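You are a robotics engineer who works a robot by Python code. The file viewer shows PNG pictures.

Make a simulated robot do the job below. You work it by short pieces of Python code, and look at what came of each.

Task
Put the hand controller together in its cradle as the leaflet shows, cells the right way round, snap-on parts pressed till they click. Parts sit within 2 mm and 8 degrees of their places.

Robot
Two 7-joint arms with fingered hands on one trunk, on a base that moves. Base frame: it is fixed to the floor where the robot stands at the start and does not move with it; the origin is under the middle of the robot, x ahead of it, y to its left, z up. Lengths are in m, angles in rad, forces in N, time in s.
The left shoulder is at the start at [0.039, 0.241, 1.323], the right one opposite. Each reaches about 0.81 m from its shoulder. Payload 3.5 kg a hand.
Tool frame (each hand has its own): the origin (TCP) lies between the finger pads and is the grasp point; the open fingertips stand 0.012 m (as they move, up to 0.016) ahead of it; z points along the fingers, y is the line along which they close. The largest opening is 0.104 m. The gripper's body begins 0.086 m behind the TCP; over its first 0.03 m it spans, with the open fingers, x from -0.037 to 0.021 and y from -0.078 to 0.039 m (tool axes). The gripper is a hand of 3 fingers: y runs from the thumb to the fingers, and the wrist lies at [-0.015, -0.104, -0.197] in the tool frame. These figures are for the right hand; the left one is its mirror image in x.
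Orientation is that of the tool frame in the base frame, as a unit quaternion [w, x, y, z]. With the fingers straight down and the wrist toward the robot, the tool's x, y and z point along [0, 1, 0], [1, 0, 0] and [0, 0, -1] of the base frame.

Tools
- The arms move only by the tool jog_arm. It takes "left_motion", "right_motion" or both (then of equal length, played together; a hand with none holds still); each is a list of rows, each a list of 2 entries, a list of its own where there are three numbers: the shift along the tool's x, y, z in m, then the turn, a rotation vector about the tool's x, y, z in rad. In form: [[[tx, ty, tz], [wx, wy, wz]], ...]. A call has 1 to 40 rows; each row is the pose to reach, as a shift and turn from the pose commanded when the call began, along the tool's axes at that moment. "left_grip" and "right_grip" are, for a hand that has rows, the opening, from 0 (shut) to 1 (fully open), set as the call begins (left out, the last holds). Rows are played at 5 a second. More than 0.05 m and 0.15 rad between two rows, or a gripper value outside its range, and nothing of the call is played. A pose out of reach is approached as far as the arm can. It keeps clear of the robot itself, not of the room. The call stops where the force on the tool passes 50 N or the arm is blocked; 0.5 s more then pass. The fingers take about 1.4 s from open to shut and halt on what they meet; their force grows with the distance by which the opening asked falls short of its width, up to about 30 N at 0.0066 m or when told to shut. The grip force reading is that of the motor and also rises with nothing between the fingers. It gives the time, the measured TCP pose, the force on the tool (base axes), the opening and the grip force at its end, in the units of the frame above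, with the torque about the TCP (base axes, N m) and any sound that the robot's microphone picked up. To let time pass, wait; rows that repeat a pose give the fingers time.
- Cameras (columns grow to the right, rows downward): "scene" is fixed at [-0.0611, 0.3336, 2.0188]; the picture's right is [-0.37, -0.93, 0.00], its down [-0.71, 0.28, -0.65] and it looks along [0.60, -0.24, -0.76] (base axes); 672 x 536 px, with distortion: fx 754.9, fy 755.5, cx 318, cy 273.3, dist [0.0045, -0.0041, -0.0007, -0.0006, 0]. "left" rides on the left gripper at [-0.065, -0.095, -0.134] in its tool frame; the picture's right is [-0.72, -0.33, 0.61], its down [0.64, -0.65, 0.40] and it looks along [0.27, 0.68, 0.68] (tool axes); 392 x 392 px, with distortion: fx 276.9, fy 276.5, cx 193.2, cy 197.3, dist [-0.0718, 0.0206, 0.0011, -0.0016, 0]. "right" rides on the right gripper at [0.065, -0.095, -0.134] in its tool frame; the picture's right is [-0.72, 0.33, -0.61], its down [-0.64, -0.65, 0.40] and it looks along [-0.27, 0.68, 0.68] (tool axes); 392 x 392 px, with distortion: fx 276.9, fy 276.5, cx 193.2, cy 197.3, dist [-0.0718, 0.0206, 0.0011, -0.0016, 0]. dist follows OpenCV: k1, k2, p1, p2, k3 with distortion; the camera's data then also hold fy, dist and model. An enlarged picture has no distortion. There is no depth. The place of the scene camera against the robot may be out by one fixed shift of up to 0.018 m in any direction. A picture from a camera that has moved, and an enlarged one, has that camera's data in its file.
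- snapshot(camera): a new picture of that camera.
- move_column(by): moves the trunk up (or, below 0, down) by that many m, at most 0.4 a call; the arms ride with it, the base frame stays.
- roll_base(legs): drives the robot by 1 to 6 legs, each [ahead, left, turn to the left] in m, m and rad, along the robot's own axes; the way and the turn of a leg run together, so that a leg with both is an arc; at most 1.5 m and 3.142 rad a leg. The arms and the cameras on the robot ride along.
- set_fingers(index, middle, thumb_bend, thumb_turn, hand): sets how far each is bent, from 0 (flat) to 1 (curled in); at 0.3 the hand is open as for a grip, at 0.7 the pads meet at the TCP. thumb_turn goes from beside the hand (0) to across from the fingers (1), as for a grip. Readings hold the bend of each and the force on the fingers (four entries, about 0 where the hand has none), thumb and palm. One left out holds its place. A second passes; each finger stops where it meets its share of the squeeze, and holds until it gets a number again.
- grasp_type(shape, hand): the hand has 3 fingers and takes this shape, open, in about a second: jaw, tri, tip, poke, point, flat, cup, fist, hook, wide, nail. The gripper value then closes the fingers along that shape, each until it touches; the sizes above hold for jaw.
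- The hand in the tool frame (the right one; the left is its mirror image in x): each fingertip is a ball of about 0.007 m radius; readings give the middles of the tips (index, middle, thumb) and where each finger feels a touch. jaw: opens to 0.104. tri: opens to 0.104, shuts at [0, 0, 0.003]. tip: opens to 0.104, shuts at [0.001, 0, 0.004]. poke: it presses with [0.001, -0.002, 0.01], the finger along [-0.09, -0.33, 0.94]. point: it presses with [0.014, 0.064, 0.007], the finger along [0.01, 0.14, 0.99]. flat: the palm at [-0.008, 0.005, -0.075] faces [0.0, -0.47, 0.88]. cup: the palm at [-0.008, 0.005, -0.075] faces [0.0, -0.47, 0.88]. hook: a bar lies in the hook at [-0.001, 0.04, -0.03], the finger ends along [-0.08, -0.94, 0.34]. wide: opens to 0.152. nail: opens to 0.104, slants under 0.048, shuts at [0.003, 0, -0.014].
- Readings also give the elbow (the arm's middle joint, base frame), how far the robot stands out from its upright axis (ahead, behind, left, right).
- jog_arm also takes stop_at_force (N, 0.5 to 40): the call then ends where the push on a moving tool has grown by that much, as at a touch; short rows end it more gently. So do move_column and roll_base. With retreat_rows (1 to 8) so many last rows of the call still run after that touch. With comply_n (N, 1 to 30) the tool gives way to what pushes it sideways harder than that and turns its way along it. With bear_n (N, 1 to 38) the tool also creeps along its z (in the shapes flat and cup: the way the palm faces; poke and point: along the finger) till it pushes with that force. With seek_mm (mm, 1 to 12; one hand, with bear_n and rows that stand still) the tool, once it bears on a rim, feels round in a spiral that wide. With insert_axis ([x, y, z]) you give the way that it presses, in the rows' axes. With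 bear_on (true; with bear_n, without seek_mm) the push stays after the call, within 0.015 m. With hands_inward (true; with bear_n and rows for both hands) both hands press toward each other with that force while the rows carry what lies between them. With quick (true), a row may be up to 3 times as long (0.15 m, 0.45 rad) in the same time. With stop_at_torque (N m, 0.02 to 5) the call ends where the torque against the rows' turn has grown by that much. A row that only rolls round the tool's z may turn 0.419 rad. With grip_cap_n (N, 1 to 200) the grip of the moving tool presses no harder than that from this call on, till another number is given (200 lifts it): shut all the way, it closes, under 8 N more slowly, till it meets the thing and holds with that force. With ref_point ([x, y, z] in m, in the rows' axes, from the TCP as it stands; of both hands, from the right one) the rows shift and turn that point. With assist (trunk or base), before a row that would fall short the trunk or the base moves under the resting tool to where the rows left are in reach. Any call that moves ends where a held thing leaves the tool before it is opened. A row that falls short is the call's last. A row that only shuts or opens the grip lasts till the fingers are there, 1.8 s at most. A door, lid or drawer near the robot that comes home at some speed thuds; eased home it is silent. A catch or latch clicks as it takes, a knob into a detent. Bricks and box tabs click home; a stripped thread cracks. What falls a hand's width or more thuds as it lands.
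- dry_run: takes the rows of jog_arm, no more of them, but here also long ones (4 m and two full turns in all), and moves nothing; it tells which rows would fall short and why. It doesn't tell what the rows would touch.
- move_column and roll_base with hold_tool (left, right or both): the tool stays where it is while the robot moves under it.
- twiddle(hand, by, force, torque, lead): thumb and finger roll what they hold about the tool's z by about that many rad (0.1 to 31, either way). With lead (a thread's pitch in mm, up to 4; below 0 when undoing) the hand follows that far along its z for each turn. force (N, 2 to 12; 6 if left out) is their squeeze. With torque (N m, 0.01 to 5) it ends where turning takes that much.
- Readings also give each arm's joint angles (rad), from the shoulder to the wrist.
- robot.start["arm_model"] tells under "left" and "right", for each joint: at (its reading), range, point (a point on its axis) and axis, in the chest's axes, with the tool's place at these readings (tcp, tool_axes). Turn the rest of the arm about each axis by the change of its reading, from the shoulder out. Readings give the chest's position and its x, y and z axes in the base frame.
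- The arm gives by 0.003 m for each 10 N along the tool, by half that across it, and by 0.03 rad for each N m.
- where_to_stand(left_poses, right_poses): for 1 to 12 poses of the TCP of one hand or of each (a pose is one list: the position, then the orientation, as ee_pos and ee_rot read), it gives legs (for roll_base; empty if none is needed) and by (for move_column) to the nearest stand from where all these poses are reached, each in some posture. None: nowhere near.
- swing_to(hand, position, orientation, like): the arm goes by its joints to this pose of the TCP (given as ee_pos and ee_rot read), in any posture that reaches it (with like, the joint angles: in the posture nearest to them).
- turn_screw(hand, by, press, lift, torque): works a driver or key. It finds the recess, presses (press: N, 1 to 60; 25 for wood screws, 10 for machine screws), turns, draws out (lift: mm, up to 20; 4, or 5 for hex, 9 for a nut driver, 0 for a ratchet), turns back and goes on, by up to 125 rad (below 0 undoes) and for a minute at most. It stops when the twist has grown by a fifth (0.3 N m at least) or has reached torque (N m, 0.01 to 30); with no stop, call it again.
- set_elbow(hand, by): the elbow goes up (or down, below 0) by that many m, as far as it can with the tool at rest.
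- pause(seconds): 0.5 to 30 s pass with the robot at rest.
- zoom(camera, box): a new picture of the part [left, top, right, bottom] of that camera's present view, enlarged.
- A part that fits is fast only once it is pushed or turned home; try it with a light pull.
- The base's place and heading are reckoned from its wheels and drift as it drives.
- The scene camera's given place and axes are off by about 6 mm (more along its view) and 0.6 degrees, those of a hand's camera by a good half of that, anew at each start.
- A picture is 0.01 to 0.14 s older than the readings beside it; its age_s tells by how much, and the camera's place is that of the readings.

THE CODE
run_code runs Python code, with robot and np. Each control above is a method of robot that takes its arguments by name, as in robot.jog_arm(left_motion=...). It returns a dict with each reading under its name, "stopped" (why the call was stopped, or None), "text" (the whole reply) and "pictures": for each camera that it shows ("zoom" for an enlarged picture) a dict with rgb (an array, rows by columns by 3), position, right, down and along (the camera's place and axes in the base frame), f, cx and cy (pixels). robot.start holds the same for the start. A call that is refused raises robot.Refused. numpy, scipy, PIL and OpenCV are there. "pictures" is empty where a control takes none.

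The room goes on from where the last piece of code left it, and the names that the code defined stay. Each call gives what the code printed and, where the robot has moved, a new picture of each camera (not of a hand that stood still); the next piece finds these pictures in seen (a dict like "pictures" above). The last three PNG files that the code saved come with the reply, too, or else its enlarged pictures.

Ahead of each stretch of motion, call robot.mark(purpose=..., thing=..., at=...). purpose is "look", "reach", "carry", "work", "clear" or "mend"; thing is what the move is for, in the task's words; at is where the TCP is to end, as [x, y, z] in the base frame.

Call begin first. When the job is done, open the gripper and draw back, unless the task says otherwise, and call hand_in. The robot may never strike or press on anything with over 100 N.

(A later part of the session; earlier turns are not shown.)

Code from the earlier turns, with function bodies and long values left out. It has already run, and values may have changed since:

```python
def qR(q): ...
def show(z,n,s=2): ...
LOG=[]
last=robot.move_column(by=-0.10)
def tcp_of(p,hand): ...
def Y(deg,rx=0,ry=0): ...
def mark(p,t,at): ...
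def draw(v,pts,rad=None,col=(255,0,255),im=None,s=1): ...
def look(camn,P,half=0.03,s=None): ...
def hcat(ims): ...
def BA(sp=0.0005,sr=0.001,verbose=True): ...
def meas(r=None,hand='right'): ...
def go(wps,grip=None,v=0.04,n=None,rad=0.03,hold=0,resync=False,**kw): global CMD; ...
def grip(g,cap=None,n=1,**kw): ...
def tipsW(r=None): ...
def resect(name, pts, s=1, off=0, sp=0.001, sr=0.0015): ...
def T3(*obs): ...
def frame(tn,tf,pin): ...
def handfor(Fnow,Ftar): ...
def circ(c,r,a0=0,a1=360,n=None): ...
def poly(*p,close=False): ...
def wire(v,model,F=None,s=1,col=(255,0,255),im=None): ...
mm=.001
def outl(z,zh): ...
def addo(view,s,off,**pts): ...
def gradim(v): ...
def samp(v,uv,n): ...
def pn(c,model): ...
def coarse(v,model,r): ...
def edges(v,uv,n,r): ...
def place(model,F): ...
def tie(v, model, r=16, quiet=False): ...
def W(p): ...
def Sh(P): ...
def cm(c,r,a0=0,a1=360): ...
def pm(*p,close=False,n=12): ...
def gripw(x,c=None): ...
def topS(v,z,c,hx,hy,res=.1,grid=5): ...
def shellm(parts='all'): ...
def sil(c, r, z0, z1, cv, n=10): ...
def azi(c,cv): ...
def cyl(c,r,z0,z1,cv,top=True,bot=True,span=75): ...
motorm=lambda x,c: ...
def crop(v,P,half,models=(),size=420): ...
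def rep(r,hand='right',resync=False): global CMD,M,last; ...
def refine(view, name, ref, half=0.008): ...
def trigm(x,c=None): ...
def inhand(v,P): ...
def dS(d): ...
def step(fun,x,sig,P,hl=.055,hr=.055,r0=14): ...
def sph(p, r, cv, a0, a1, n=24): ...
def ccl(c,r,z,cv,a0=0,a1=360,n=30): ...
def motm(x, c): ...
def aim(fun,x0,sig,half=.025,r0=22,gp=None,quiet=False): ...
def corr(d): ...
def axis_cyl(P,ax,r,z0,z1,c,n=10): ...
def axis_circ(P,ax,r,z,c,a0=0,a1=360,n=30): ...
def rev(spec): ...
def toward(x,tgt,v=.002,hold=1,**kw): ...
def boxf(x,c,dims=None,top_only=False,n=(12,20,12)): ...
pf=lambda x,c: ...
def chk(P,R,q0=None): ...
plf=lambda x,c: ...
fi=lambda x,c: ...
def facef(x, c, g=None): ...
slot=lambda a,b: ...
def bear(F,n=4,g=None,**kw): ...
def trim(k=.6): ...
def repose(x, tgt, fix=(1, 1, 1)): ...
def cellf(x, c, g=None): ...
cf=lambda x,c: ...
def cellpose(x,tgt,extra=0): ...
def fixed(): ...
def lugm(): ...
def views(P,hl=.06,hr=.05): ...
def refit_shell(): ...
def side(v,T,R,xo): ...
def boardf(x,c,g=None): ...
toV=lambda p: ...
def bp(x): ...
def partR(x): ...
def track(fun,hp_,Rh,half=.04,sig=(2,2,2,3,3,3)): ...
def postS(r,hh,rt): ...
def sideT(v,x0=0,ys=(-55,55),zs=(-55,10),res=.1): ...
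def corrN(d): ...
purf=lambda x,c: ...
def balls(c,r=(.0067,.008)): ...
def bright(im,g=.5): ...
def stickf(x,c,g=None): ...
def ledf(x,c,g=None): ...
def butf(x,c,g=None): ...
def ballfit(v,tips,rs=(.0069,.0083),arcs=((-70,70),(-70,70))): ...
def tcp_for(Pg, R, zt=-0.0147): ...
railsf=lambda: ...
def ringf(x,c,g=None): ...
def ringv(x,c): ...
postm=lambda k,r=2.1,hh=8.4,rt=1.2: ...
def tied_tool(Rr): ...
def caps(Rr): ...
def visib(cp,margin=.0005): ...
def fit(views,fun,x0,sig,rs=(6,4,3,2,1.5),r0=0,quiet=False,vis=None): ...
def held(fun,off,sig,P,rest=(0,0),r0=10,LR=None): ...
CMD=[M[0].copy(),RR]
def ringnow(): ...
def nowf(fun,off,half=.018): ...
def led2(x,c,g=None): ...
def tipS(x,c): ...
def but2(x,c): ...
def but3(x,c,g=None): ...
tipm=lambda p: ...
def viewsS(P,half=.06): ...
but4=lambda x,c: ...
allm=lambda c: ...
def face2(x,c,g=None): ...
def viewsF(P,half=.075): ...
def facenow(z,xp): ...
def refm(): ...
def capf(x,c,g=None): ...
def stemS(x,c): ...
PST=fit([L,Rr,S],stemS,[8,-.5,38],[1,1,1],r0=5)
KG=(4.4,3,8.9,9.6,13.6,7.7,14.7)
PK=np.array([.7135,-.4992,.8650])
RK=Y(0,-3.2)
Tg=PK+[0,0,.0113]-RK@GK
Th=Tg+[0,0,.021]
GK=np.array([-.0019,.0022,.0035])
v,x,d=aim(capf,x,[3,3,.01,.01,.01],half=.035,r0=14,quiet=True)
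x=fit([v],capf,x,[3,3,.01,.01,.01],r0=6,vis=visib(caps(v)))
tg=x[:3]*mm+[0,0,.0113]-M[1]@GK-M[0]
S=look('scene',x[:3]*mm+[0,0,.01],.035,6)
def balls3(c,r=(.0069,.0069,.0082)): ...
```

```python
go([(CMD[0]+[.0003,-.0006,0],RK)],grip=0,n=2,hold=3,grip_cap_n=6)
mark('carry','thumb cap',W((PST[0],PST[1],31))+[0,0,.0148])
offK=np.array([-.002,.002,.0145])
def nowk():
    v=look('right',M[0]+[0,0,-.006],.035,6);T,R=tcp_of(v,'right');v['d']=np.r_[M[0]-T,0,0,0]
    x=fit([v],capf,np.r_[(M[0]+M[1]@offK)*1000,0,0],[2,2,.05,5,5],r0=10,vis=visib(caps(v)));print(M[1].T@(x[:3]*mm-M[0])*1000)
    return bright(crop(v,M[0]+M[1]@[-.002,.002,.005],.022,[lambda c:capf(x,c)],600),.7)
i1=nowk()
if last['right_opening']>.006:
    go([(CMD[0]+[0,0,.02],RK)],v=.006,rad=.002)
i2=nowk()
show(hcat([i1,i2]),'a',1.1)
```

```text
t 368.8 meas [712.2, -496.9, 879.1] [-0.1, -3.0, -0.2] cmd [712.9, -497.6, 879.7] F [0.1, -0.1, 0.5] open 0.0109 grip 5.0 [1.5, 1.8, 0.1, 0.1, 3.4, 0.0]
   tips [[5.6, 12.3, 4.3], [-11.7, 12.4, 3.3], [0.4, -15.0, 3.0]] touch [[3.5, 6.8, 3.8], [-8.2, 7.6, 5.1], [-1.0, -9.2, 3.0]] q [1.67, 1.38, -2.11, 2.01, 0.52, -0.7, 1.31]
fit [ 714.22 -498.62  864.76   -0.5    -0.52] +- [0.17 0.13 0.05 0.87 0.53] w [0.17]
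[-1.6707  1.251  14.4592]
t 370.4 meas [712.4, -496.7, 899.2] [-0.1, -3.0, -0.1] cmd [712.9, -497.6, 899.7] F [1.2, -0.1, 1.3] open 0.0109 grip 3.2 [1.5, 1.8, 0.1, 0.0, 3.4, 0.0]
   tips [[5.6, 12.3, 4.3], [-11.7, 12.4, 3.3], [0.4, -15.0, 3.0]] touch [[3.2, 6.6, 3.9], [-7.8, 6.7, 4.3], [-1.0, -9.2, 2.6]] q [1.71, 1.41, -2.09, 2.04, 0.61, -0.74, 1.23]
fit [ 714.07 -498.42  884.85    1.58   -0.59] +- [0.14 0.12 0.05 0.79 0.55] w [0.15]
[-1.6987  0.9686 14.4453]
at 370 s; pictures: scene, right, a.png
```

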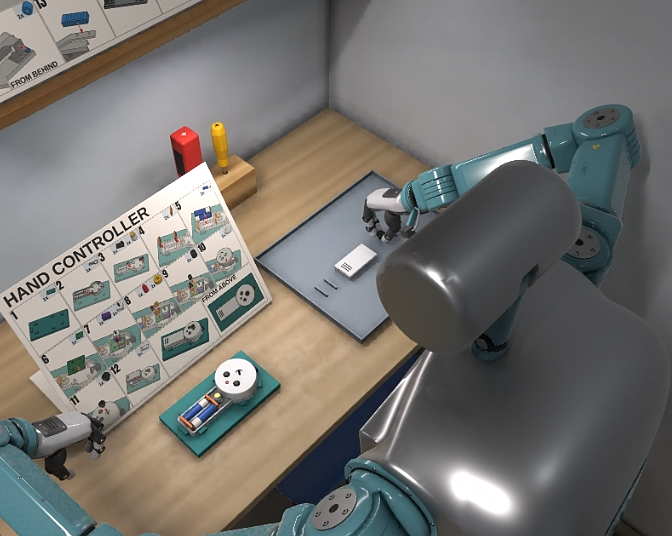

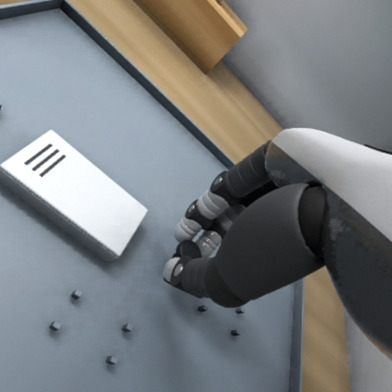

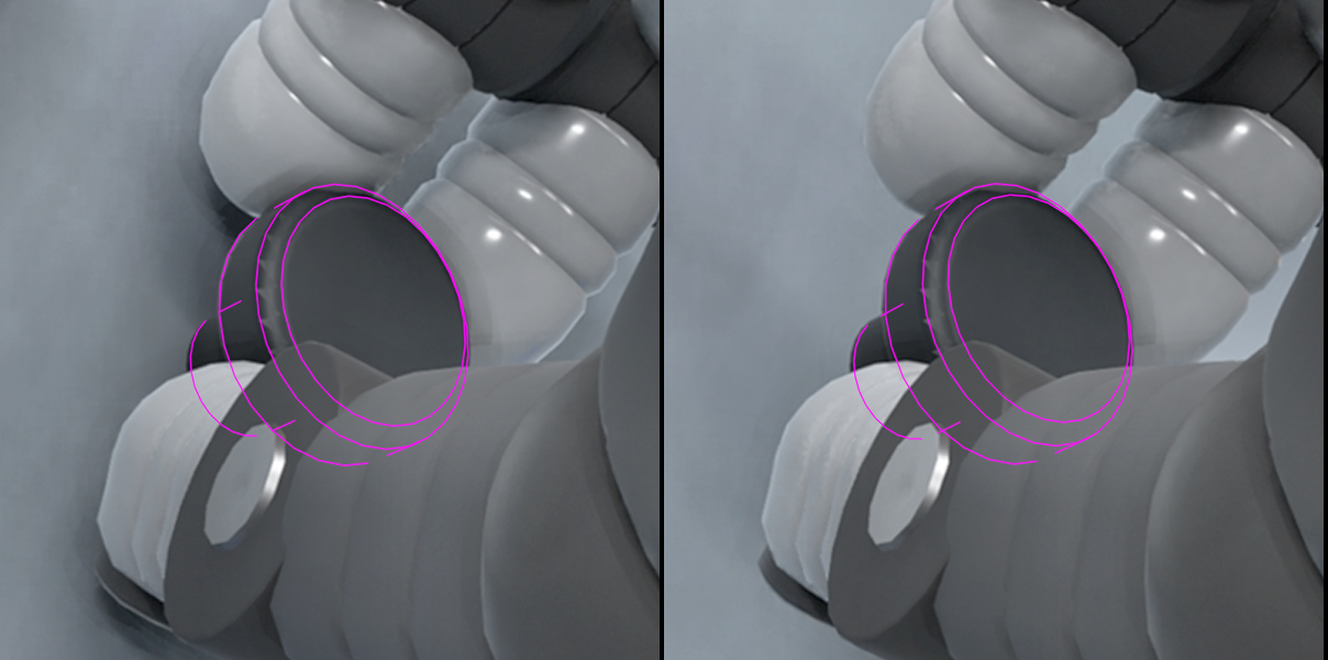

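```python
offK=np.array([-.0018,.0003,.0138])
Tq=W((PST[0],PST[1],46.5))-RK@offK
go([(np.array([.705,-.46,.935]),RK),(np.array([.678,-.31,.945]),RK),(np.r_[Tq[:2]+[0,-.02],.944],RK),(Tq,RK)],v=.03,rad=.02,hold=1)
def caps(Rr):
    T,R=tied_tool(Rr);t=np.array(last['right_fingertips'])+[.0005,.0012,0]
    di=np.array([0,.0125,-.012]);dt=np.array([0,-.009,-.021])
    return [(T+R@t[0],T+R@(t[0]+di),.0072),(T+R@t[1],T+R@(t[1]+di),.0072),(T+R@t[2],T+R@(t[2]+dt),.0088),(T+R@(t[2]+dt),T+R@(t[2]+dt+[0,-.005,-.03]),.0105)]
def capf(x,c,g=None):
    rn,hn,r,h1,h2,rt,ht=g if g is not None else KG
    return rev([('c',rn,0.1,80),('s',rn,.5,5.5 if c['cam']=='left' else 1.5),('c',r,h1,80),('s',r,h1+.3,h2-.3),('c',r,h2,180),('c',rt,ht,180)])(x,c)
L,Rr,x,offK=held(capf,offK,[1.5,1.5,1.5,4,4],W((0,0,42)),r0=10)
P=x[:3]*mm
show(hcat([bright(crop(v,P+[0,0,.002],.024,[lambda c:capf(x,c),lambda c:stemS(PST,c)],700),.7) for v in (L,Rr)]),'a',1)
```

```text
t 374.2 meas [671.8, -72.5, 934.7] [-0.2, -3.2, 0.0] cmd [672.4, -74.2, 933.9] F [0.2, 0.2, 0.0] open 0.0106 grip 5.7 [3.0, 3.3, 0.1, 0.0, 5.3, 0.0]
   tips [[6.2, 11.2, 4.1], [-10.6, 10.3, 3.4], [0.4, -15.0, 3.0]] touch [[3.8, 6.8, 3.9], [-7.9, 6.7, 4.7], [-0.7, -9.8, 2.4]] q [1.6, 0.1, -1.82, 1.82, 0.75, -1.57, 1.92]
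tie right [ 5. -1.] q 0.48 d [ 0.5 -0.1  0.1 -0.4 -0.8 -0.9] rms 0.46
fit [671.63 -73.13 921.81  -1.42   0.45] +- [0.09 0.13 0.07 0.52 0.44] w [0.39, 0.21]
  in shell [ 4.8  -2.58 48.21] in hand [-1.04 -0.77 11.87]
at 374 s; pictures: scene, right, a.png
```

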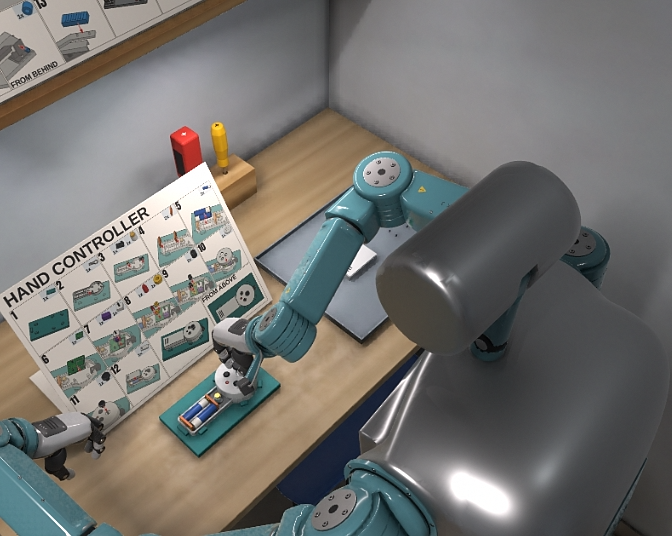

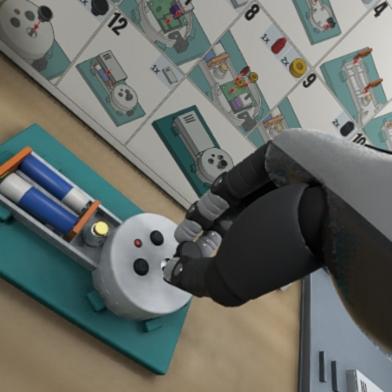

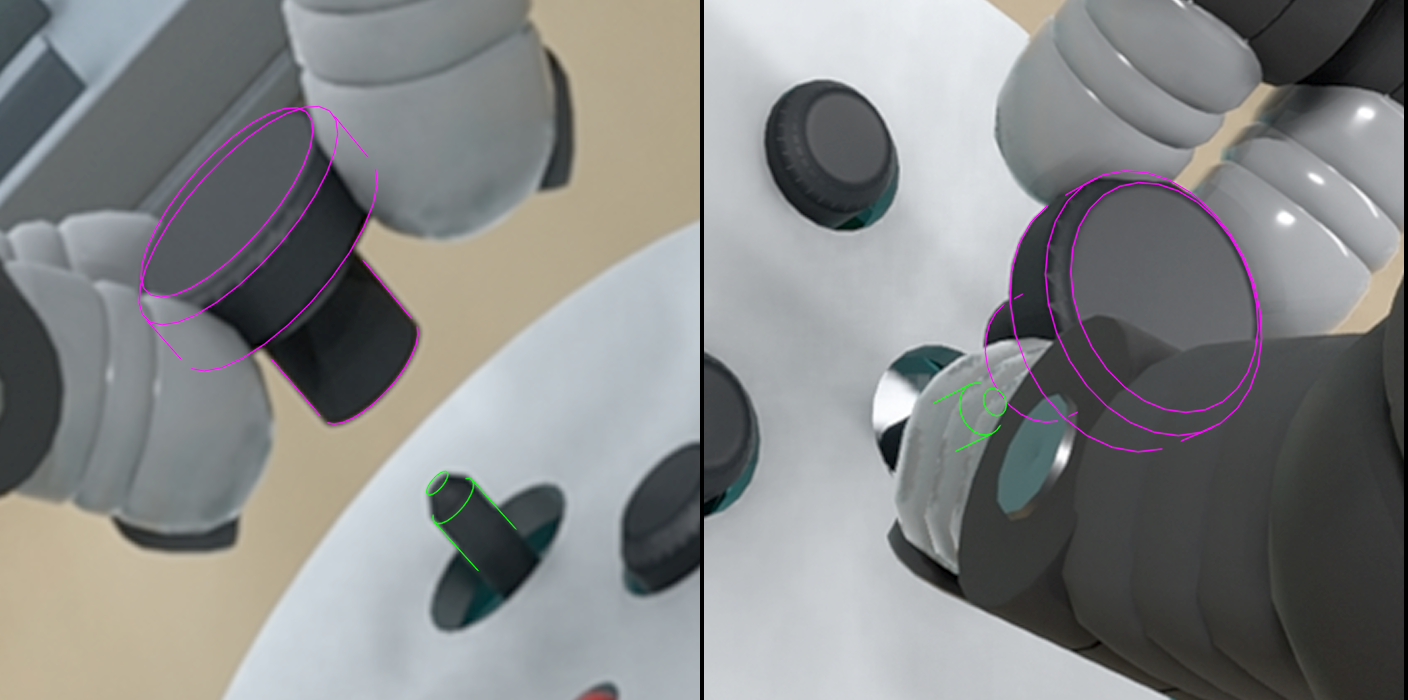

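```python
import inspect
x=toward(x,(PST[0],PST[1],39.6),v=.003)
L,Rr,x,offK=held(capf,offK,[1.5,1.5,1.5,3,3],W((0,0,42)),rest=x[3:],r0=6)
P=W((7.6,-.7,42))
show(hcat([crop(v,P,.024,[lambda c:capf(x,c),lambda c:stemS(PST,c)],700) for v in (L,Rr)]),'a',1)
show(hcat([crop(v,P,.024,[],700) for v in (L,Rr)]),'b',1)
```

```text
t 375.8 meas [673.7, -75.9, 924.6] [-0.2, -3.2, 0.1] cmd [674.3, -77.0, 925.3] F [0.3, 0.3, 0.5] open 0.0106 grip 5.2 [3.0, 3.2, 0.1, 0.0, 5.2, 0.0]
   tips [[6.2, 11.2, 4.1], [-10.6, 10.3, 3.4], [0.4, -15.0, 3.0]] touch [[3.7, 6.4, 4.4], [-8.1, 6.6, 3.7], [-1.2, -9.0, 3.0]] q [1.6, 0.11, -1.84, 1.82, 0.74, -1.54, 1.93]
tie right [ 3. -1.] q 0.48 d [ 1.1  0.3 -0.2  0.3 -1.  -0.7] rms 0.52
fit [674.04 -76.88 911.61  -1.29   0.07] +- [0.09 0.12 0.07 0.56 0.44] w [0.38, 0.2]
  in shell [ 8.56 -0.18 38.01] in hand [-1.08 -0.58 12.13]
at 376 s; pictures: scene, right, a.png, b.png
```

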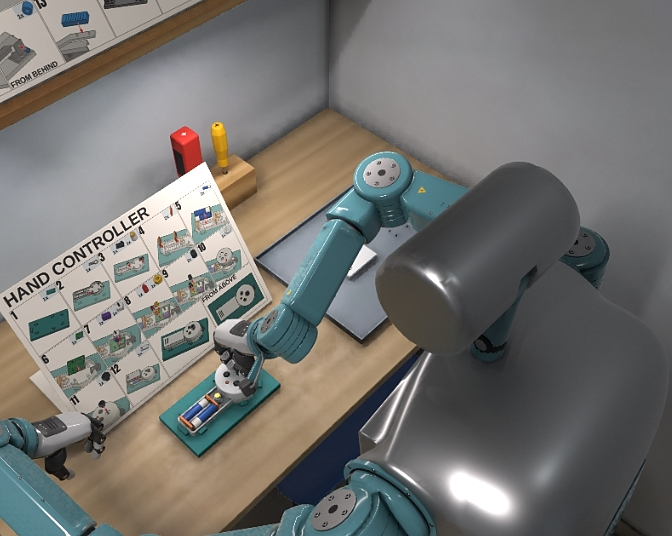

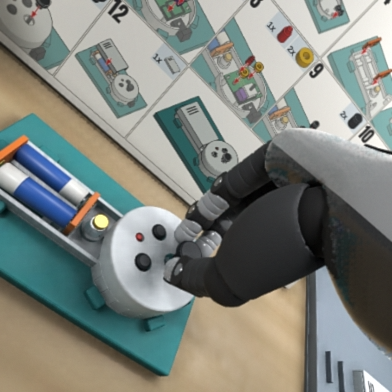

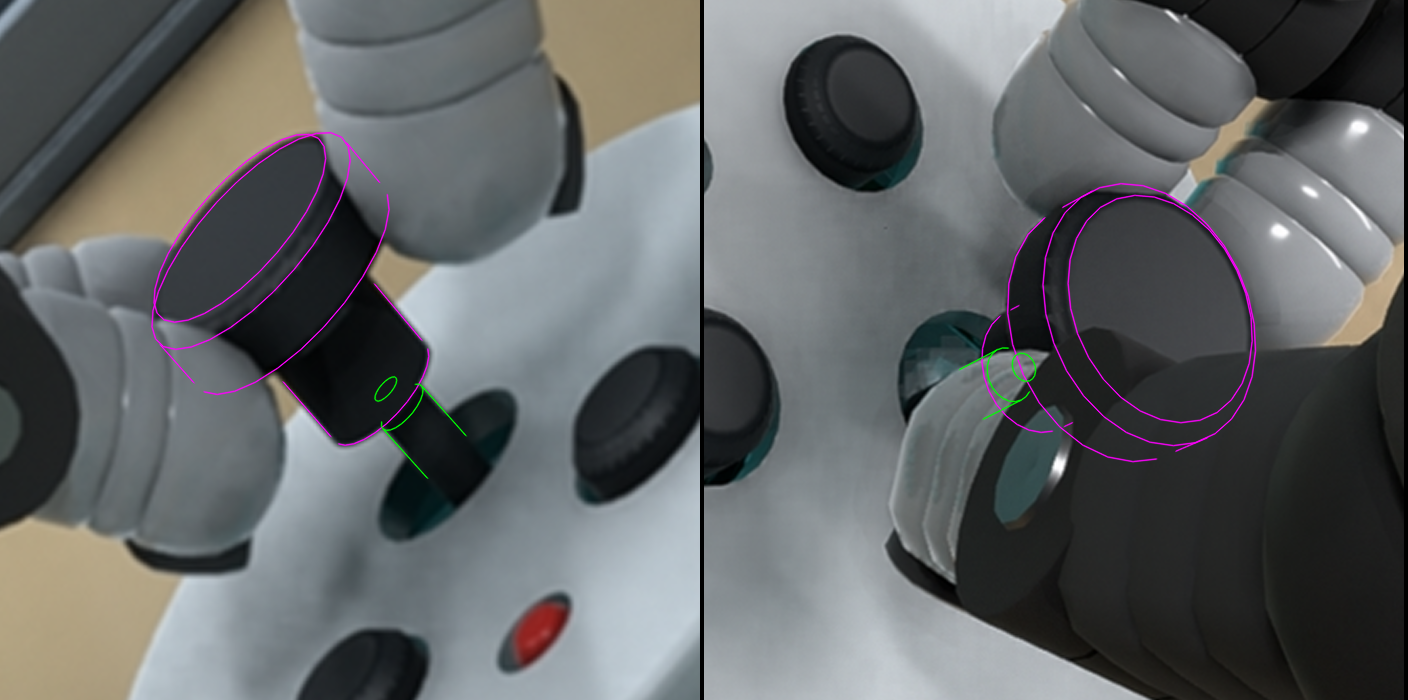

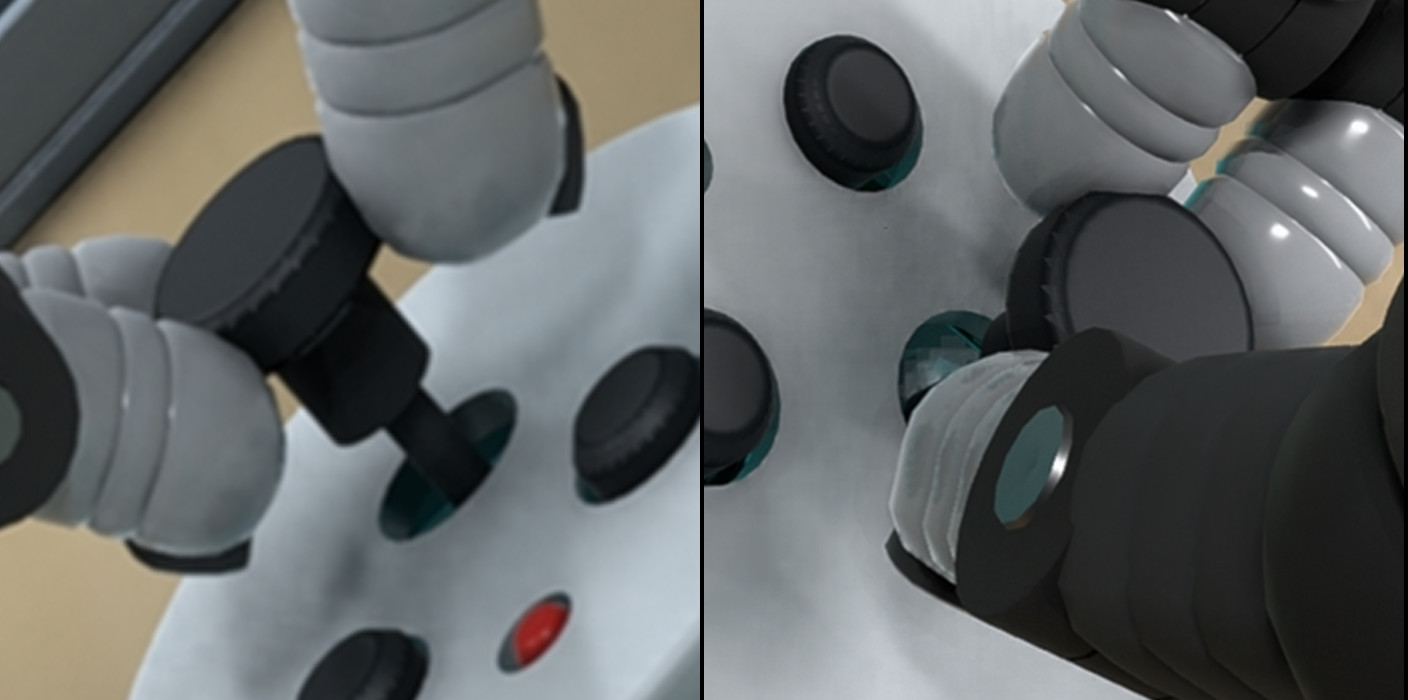

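```python
d=dS((-0.85,-0.5,0))
go([(CMD[0]+d,CMD[1]),(CMD[0]+d+[0,0,-.002],CMD[1])],v=.001,rad=.0005,hold=1)
L,Rr,x,offK=held(capf,offK,[1.5,1.5,1.5,3,3],W((0,0,42)),rest=x[3:],r0=6)
show(hcat([crop(v,P,.024,[lambda c:capf(x,c),lambda c:stemS(PST,c)],700) for v in (L,Rr)]),'a',1)
```

```text
t 377.1 meas [673.8, -75.7, 922.9] [-0.2, -3.2, 0.2] cmd [673.8, -76.2, 923.3] F [0.5, -0.2, 1.3] open 0.0106 grip 5.6 [3.1, 3.2, 0.1, 0.0, 5.1, 0.1]
   tips [[6.2, 11.2, 4.1], [-10.6, 10.3, 3.4], [0.4, -15.0, 3.0]] touch [[3.6, 6.9, 4.6], [-7.3, 7.2, 3.4], [-1.8, -9.0, 2.2]] q [1.59, 0.1, -1.85, 1.81, 0.74, -1.54, 1.94]
tie right [6. 0.] q 0.46 d [ 0.8  0.9 -1.3  0.3 -0.5 -0.2] rms 0.52
fit [674.07 -76.28 909.52  -1.23  -0.06] +- [0.08 0.12 0.07 0.56 0.44] w [0.39, 0.2]
  in shell [ 7.97 -0.16 35.92] in hand [-1.1  -0.54 12.21]
at 377 s; pictures: scene, a.png
```

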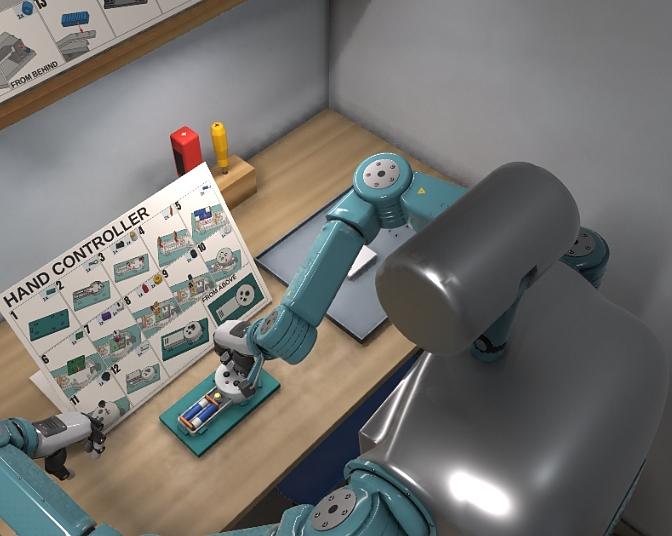

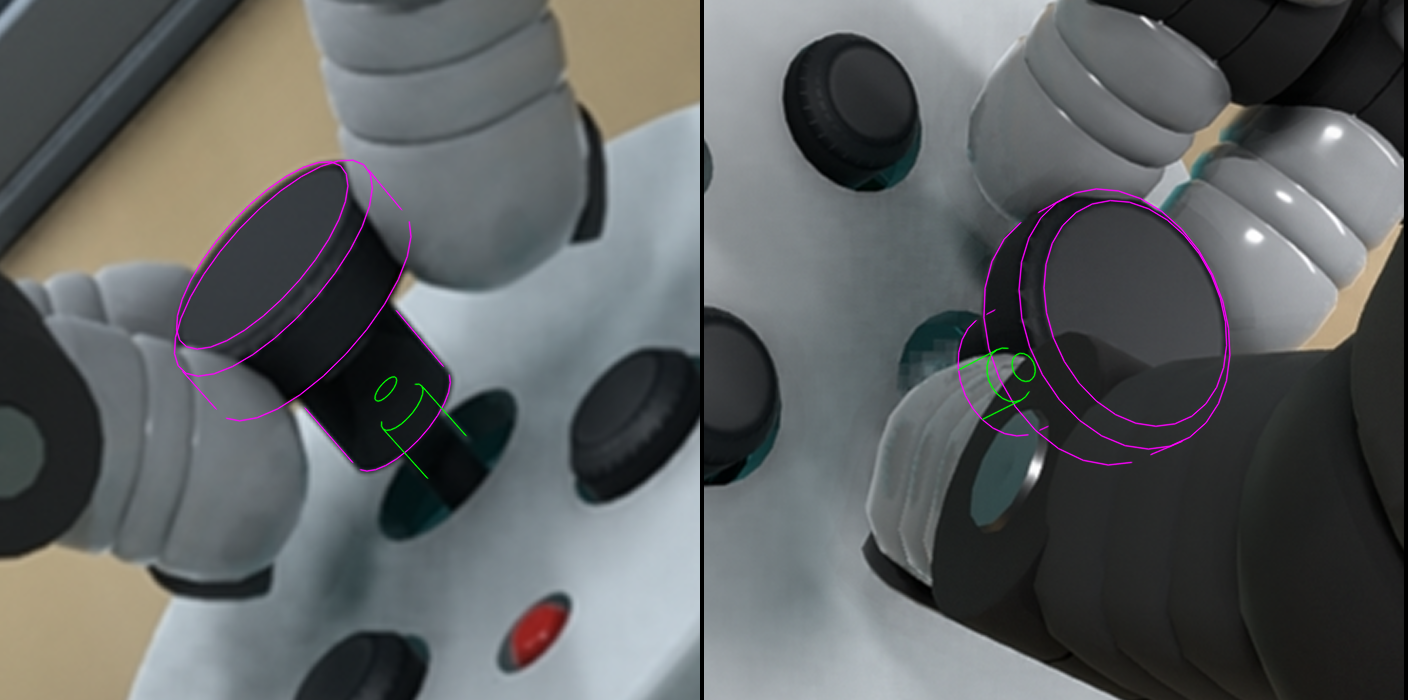

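```python
mark('work','thumb cap',(0.6738,-0.076,0.920))
r=bear(5,4)
L,Rr,x,offK=held(capf,offK,[1.5,1.5,2.5,3,3],W((0,0,42)),rest=x[3:],r0=10)
show(hcat([crop(v,P,.024,[lambda c:capf(x,c),lambda c:stemS(PST,c)],700) for v in (L,Rr)]),'a',1)
print(r['text'][-600:])
```

```text
t 378.1 meas [673.9, -75.3, 918.4] [-0.2, -3.4, 0.2] cmd [673.8, -76.2, 923.3] F [0.1, -0.0, 1.8] open 0.0109 grip 6.2 [3.1, 3.7, 0.0, 0.1, 6.2, 0.0]
   tips [[6.2, 11.2, 4.1], [-10.6, 10.3, 3.4], [0.4, -15.0, 3.0]] touch [[3.2, 7.0, 4.0], [-7.4, 7.1, 4.1], [-1.1, -8.8, 3.9]] q [1.58, 0.1, -1.85, 1.8, 0.72, -1.53, 1.94]
tie right [5. 2.] q 0.46 d [ 1.1  0.4 -0.3 -0.3 -1.2 -0.5] rms 0.49
fit [674.21 -76.01 906.32   0.05   0.32] +- [0.09 0.12 0.07 0.57 0.43] w [0.35, 0.23]
  in shell [ 7.7  -0.01 32.72] in hand [-1.29 -0.79 11.22]
0112, 0.0041], [-0.0106, 0.0103, 0.0034], [0.0004, -0.015, 0.003]]
right_touch: [[0.0032, 0.007, 0.004], [-0.0074, 0.0071, 0.0041], [-0.0011, -0.0088, 0.0039]]
right_joint angles: [1.583, 0.101, -1.854, 1.803, 0.724, -1.534, 1.937]
right_elbow: [0.6932, -0.0767, 1.1844]
right joints allow a turn about the tool's z of: [1.745, -1.222]
trunk travel left (down, up): [-0.32, 0.435]
robot x, y, heading: [0.2611, -0.0408, 0.519]
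stands out: [0.582, 0.24, 0.473, 0.305]
chest position: [0.2942, -0.0232, 1.2255]
chest axes: [[0.8636, 0.4917, -0.1118], [-0.4948, 0.869, 0.0001], [0.0972, 0.0552, 0.9937]]
at 378 s; pictures: scene, right, a.png
```

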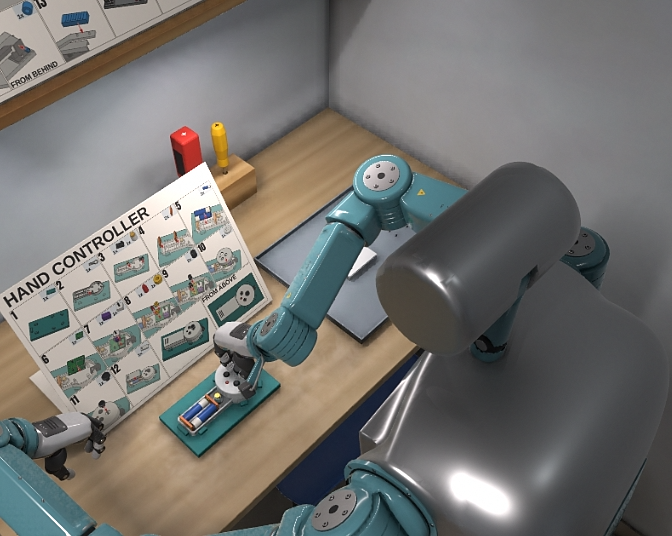

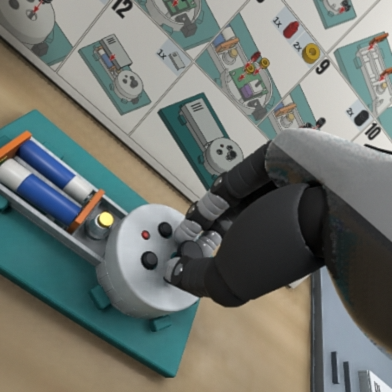

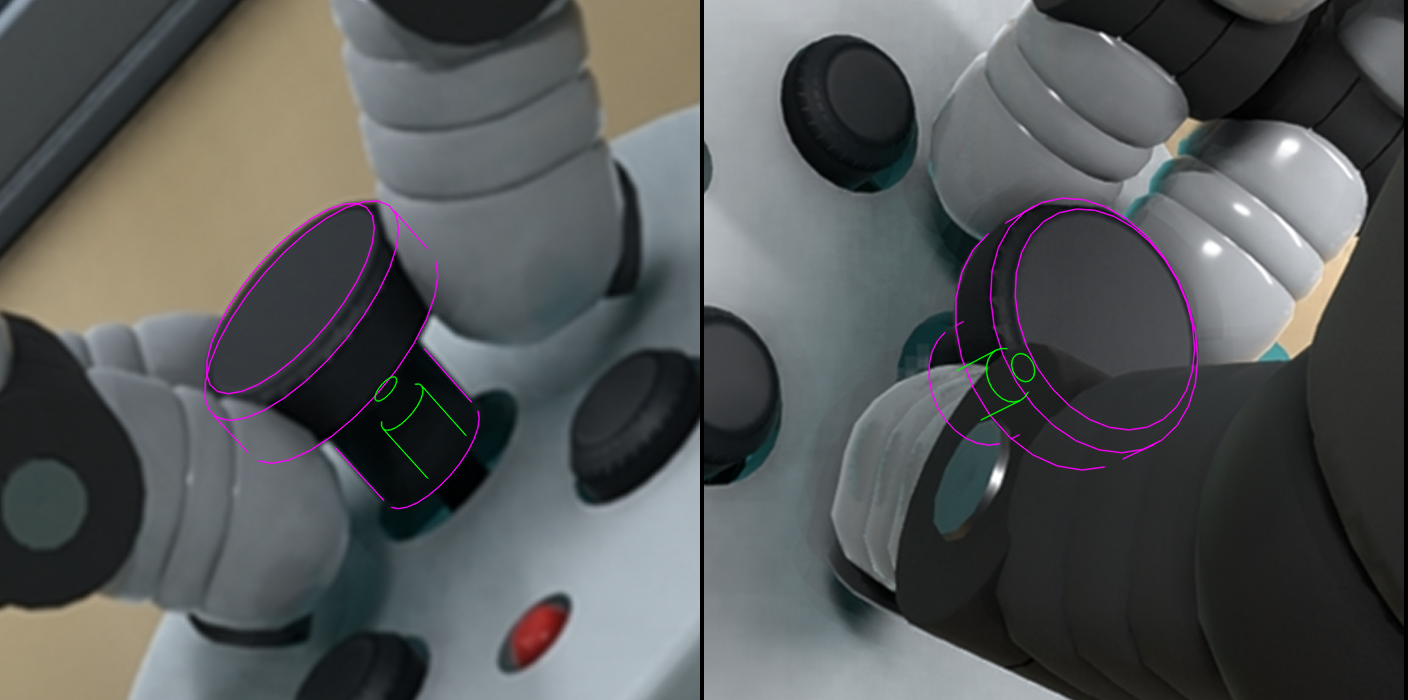

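```python
print(KG)
r=bear(6,4,g=0,grip_cap_n=12)
L,Rr,x,offK=held(capf,offK,[1.5,1.5,2.5,3,3],W((0,0,42)),rest=x[3:],r0=10)
show(hcat([crop(v,P,.024,[lambda c:capf(x,c),lambda c:stemS(PST,c)],700) for v in (L,Rr)]),'a',1)
print(r['text'][:600])
```

```text
(4.4, 3, 8.9, 9.6, 13.6, 7.7, 14.7)
t 379.1 meas [673.7, -74.7, 918.2] [-0.1, -3.4, 0.2] cmd [673.9, -75.3, 916.9] F [-0.8, -0.3, 5.2] open 0.0091 grip 11.7 [5.7, 5.6, 0.0, 0.1, 11.9, 0.1]
   tips [[6.1, 9.8, 4.0], [-12.0, 10.2, 4.3], [0.4, -13.3, 2.9]] touch [[3.2, 6.0, 3.7], [-8.8, 6.0, 4.3], [-1.4, -9.0, 3.1]] q [1.58, 0.1, -1.85, 1.8, 0.72, -1.53, 1.94]
tie right [3. 2.] q 0.45 d [ 1.   0.4 -0.3 -0.2 -1.2 -0.9] rms 0.51
fit [674.23 -76.39 906.2    0.19   0.93] +- [0.12 0.17 0.09 0.67 0.55] w [0.26, 0.17]
  in shell [ 8.08  0.01 32.6 ] in hand [-2.09 -0.68 11.17]
t: 379.1
left_ee_pos: [0.564, 0.4881, 0.9341]
left_ee_rot: [0.0, 0.967, 0.256, 0.002]
left_wrist_force: [0.4, -0.1, 0.2]
left_mean force: [-0.17, -0.02, 0.01]
left_wrist_torque: [0.0, 0.01, 0.01]
left_opening: 0.0324
left_grasp_force: 0.1
left_shape: jaw
left_bend: [0.58, 0.58, 0.57, 1.0]
left_finger forces: [0.0, 0.0, 0.0, 0.1, 0.0, 0.0]
left_fingertips: [[-0.0063, 0.0219, 0.0044], [0.011, 0.0236, 0.0032], [-0.0003, -0.024, 0.0023]]
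left_joint angles: [0.937, 0.567, -0.284, 1.141, 1.295, -1.822, -1.386]
left_elbow: [0.2952, 0.4363, 1.0655]
right_ee_pos: [0.6448, 0.2114, 0.9189]
right_ee_rot:
at 379 s; pictures: scene, a.png
```

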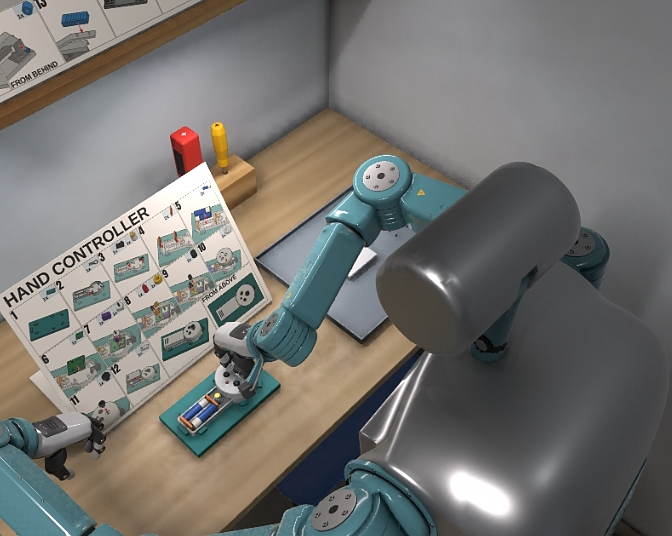

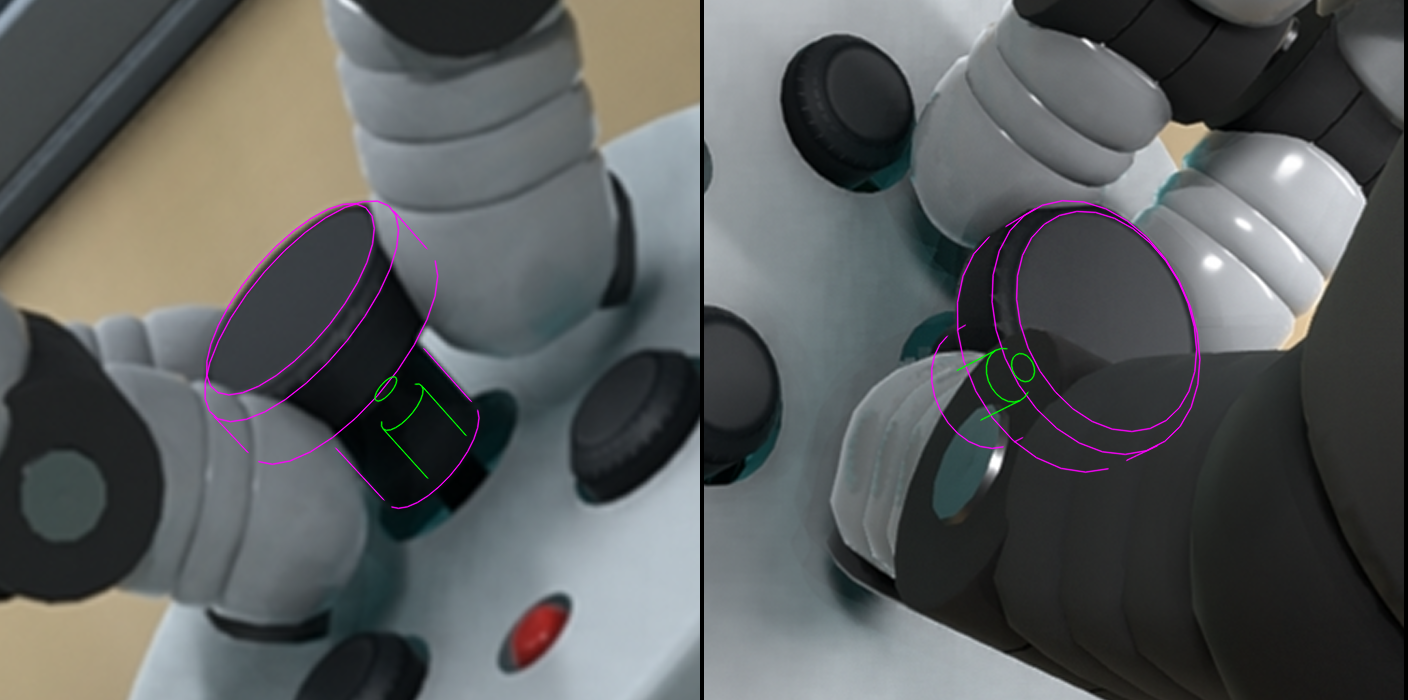

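```python
CMD[0]=M[0].copy()+[0,-.0008,0]
Pc=W((7.75,-0.1,47.3))
tipT=np.array([0.0004,-0.0215,0.0025])   # thumb ball (a little toward its nail) at this opening
Pt=Pc+[0,0,.0095+.003]-CMD[1]@tipT
print(Pt, CMD[0])
mark('work','thumb cap',Pt-[0,0,.005])
go([(CMD[0],CMD[1])],grip=0.24,n=2,grip_cap_n=200)
up=CMD[0].copy();up[2]=Pt[2]
go([(up+[0,0,.001],CMD[1]),(Pt+[0,0,.001],CMD[1])],v=.008,rad=.003,hold=1)
L,Rr=views(W((7.6,0,45)),.055,.055)
x=fit([L,Rr],capf,x,[1.5,1.5,1.5,3,3],r0=6,vis=visib(caps(Rr)));print(Sh(x[:3]*mm))
P=W((7.6,0,46))
show(hcat([crop(v,P,.024,[lambda c:capf(x,c)],700) for v in (L,Rr)]),'a',1)
```

```text
[ 0.6954 -0.0765  0.9371] [ 0.6737 -0.0755  0.9182]
t 381.4 meas [674.0, -74.5, 918.9] [-0.2, -3.2, 0.1] cmd [673.7, -75.5, 918.2] F [-0.0, -0.2, 0.4] open 0.0241 grip 0.1 [0.1, 0.1, 0.0, 0.1, 0.0, 0.1]
   tips [[6.4, 21.1, 4.0], [-11.0, 20.2, 4.3], [0.0, -20.9, 3.7]] touch [] q [1.58, 0.1, -1.85, 1.8, 0.73, -1.54, 1.93]
   >> heard: snap
t 383.2 meas [695.7, -77.1, 934.4] [-0.3, -3.2, 0.1] cmd [695.4, -76.5, 938.1] F [-0.8, 0.0, -0.1] open 0.0243 grip 0.0 [0.0, 0.0, 0.0, 0.0, 0.0, 0.1]
   tips [[6.4, 21.1, 4.0], [-11.0, 20.2, 4.3], [0.0, -20.9, 3.7]] touch [] q [1.61, 0.12, -1.81, 1.76, 0.76, -1.51, 1.86]
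tie right [2. 2.] q 0.44 d [ 1.3  0.3 -0.3  0.2 -2.4 -1.1] rms 0.50
fit [674.33 -76.17 906.4   -0.44   0.77] +- [0.07 0.12 0.08 0.32 0.47] w [0.51, 0.4]
[ 7.8556  0.1036 32.8049]
at 383 s; pictures: scene, right, a.png
```

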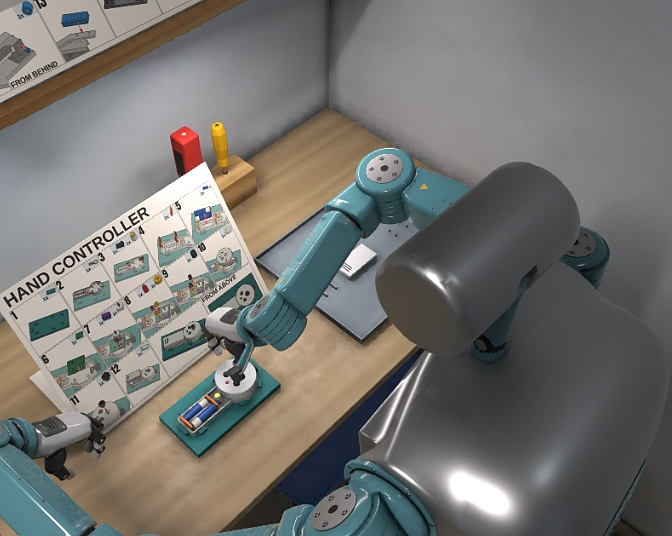

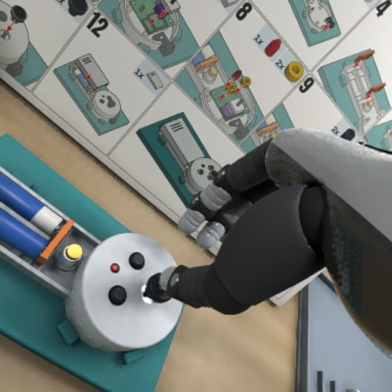

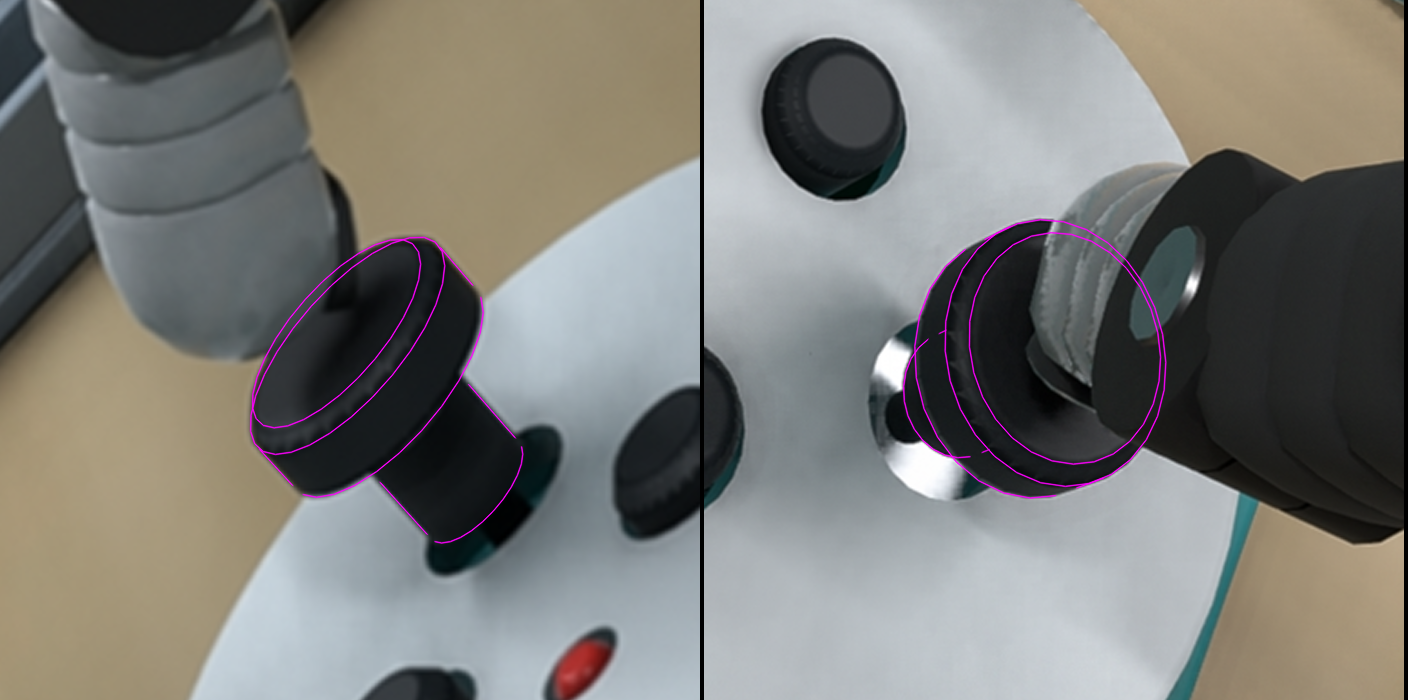

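```python
for r in LOG[-5:]:
    t=r['text'] if isinstance(r,dict) else r
    print([l for l in str(t).split('\n') if 'heard' in l or 'sound' in l or l.startswith('t:') or 'stop' in l])
z=robot.zoom(camera='right',box=[0,0,220,220])
show(z['pictures']['zoom']['rgb'],'a',1)
```

```text
['t: 377.1']
['t: 378.1']
['t: 379.1']
['t: 381.4', 'heard: snap']
['t: 383.2']
at 383 s; pictures: a.png
```

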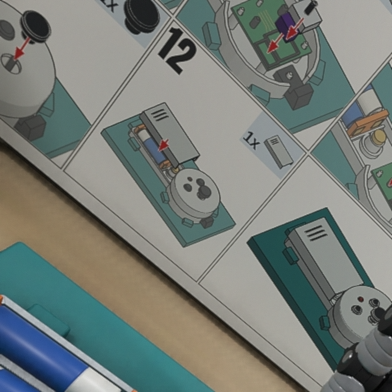

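```python
CMD[0]=M[0].copy()
r=bear(8,7)
L,Rr=views(W((7.6,0,45)),.055,.055)
x=fit([L,Rr],capf,x,[1.5,1.5,2.5,3,3],r0=10,vis=visib(caps(Rr)));print(Sh(x[:3]*mm))
show(hcat([crop(v,P,.024,[lambda c:capf(x,c)],700) for v in (L,Rr)]),'a',1)
```

```text
t 384.8 meas [696.3, -76.5, 933.1] [-0.2, -3.1, 0.3] cmd [695.7, -77.1, 934.4] F [-0.5, -0.3, 7.1] open 0.0237 grip 0.0 [0.0, 0.0, 0.0, 0.0, 9.3, 0.0]
   tips [[6.4, 21.1, 4.0], [-11.0, 20.2, 4.3], [0.0, -19.2, 2.9]] touch [None, None, [3.0, -23.9, 12.1]] q [1.6, 0.12, -1.81, 1.75, 0.75, -1.5, 1.86]
   >> heard: pop
tie right [8. 1.] q 0.44 d [-0.   0.2 -1.4 -0.1 -0.8 -0.2] rms 0.53
fit [674.44 -75.89 906.21   0.11   0.41] +- [0.07 0.1  0.08 0.32 0.4 ] w [0.5, 0.4]
[ 7.5841  0.2249 32.6119]
at 385 s; pictures: scene, a.png
```

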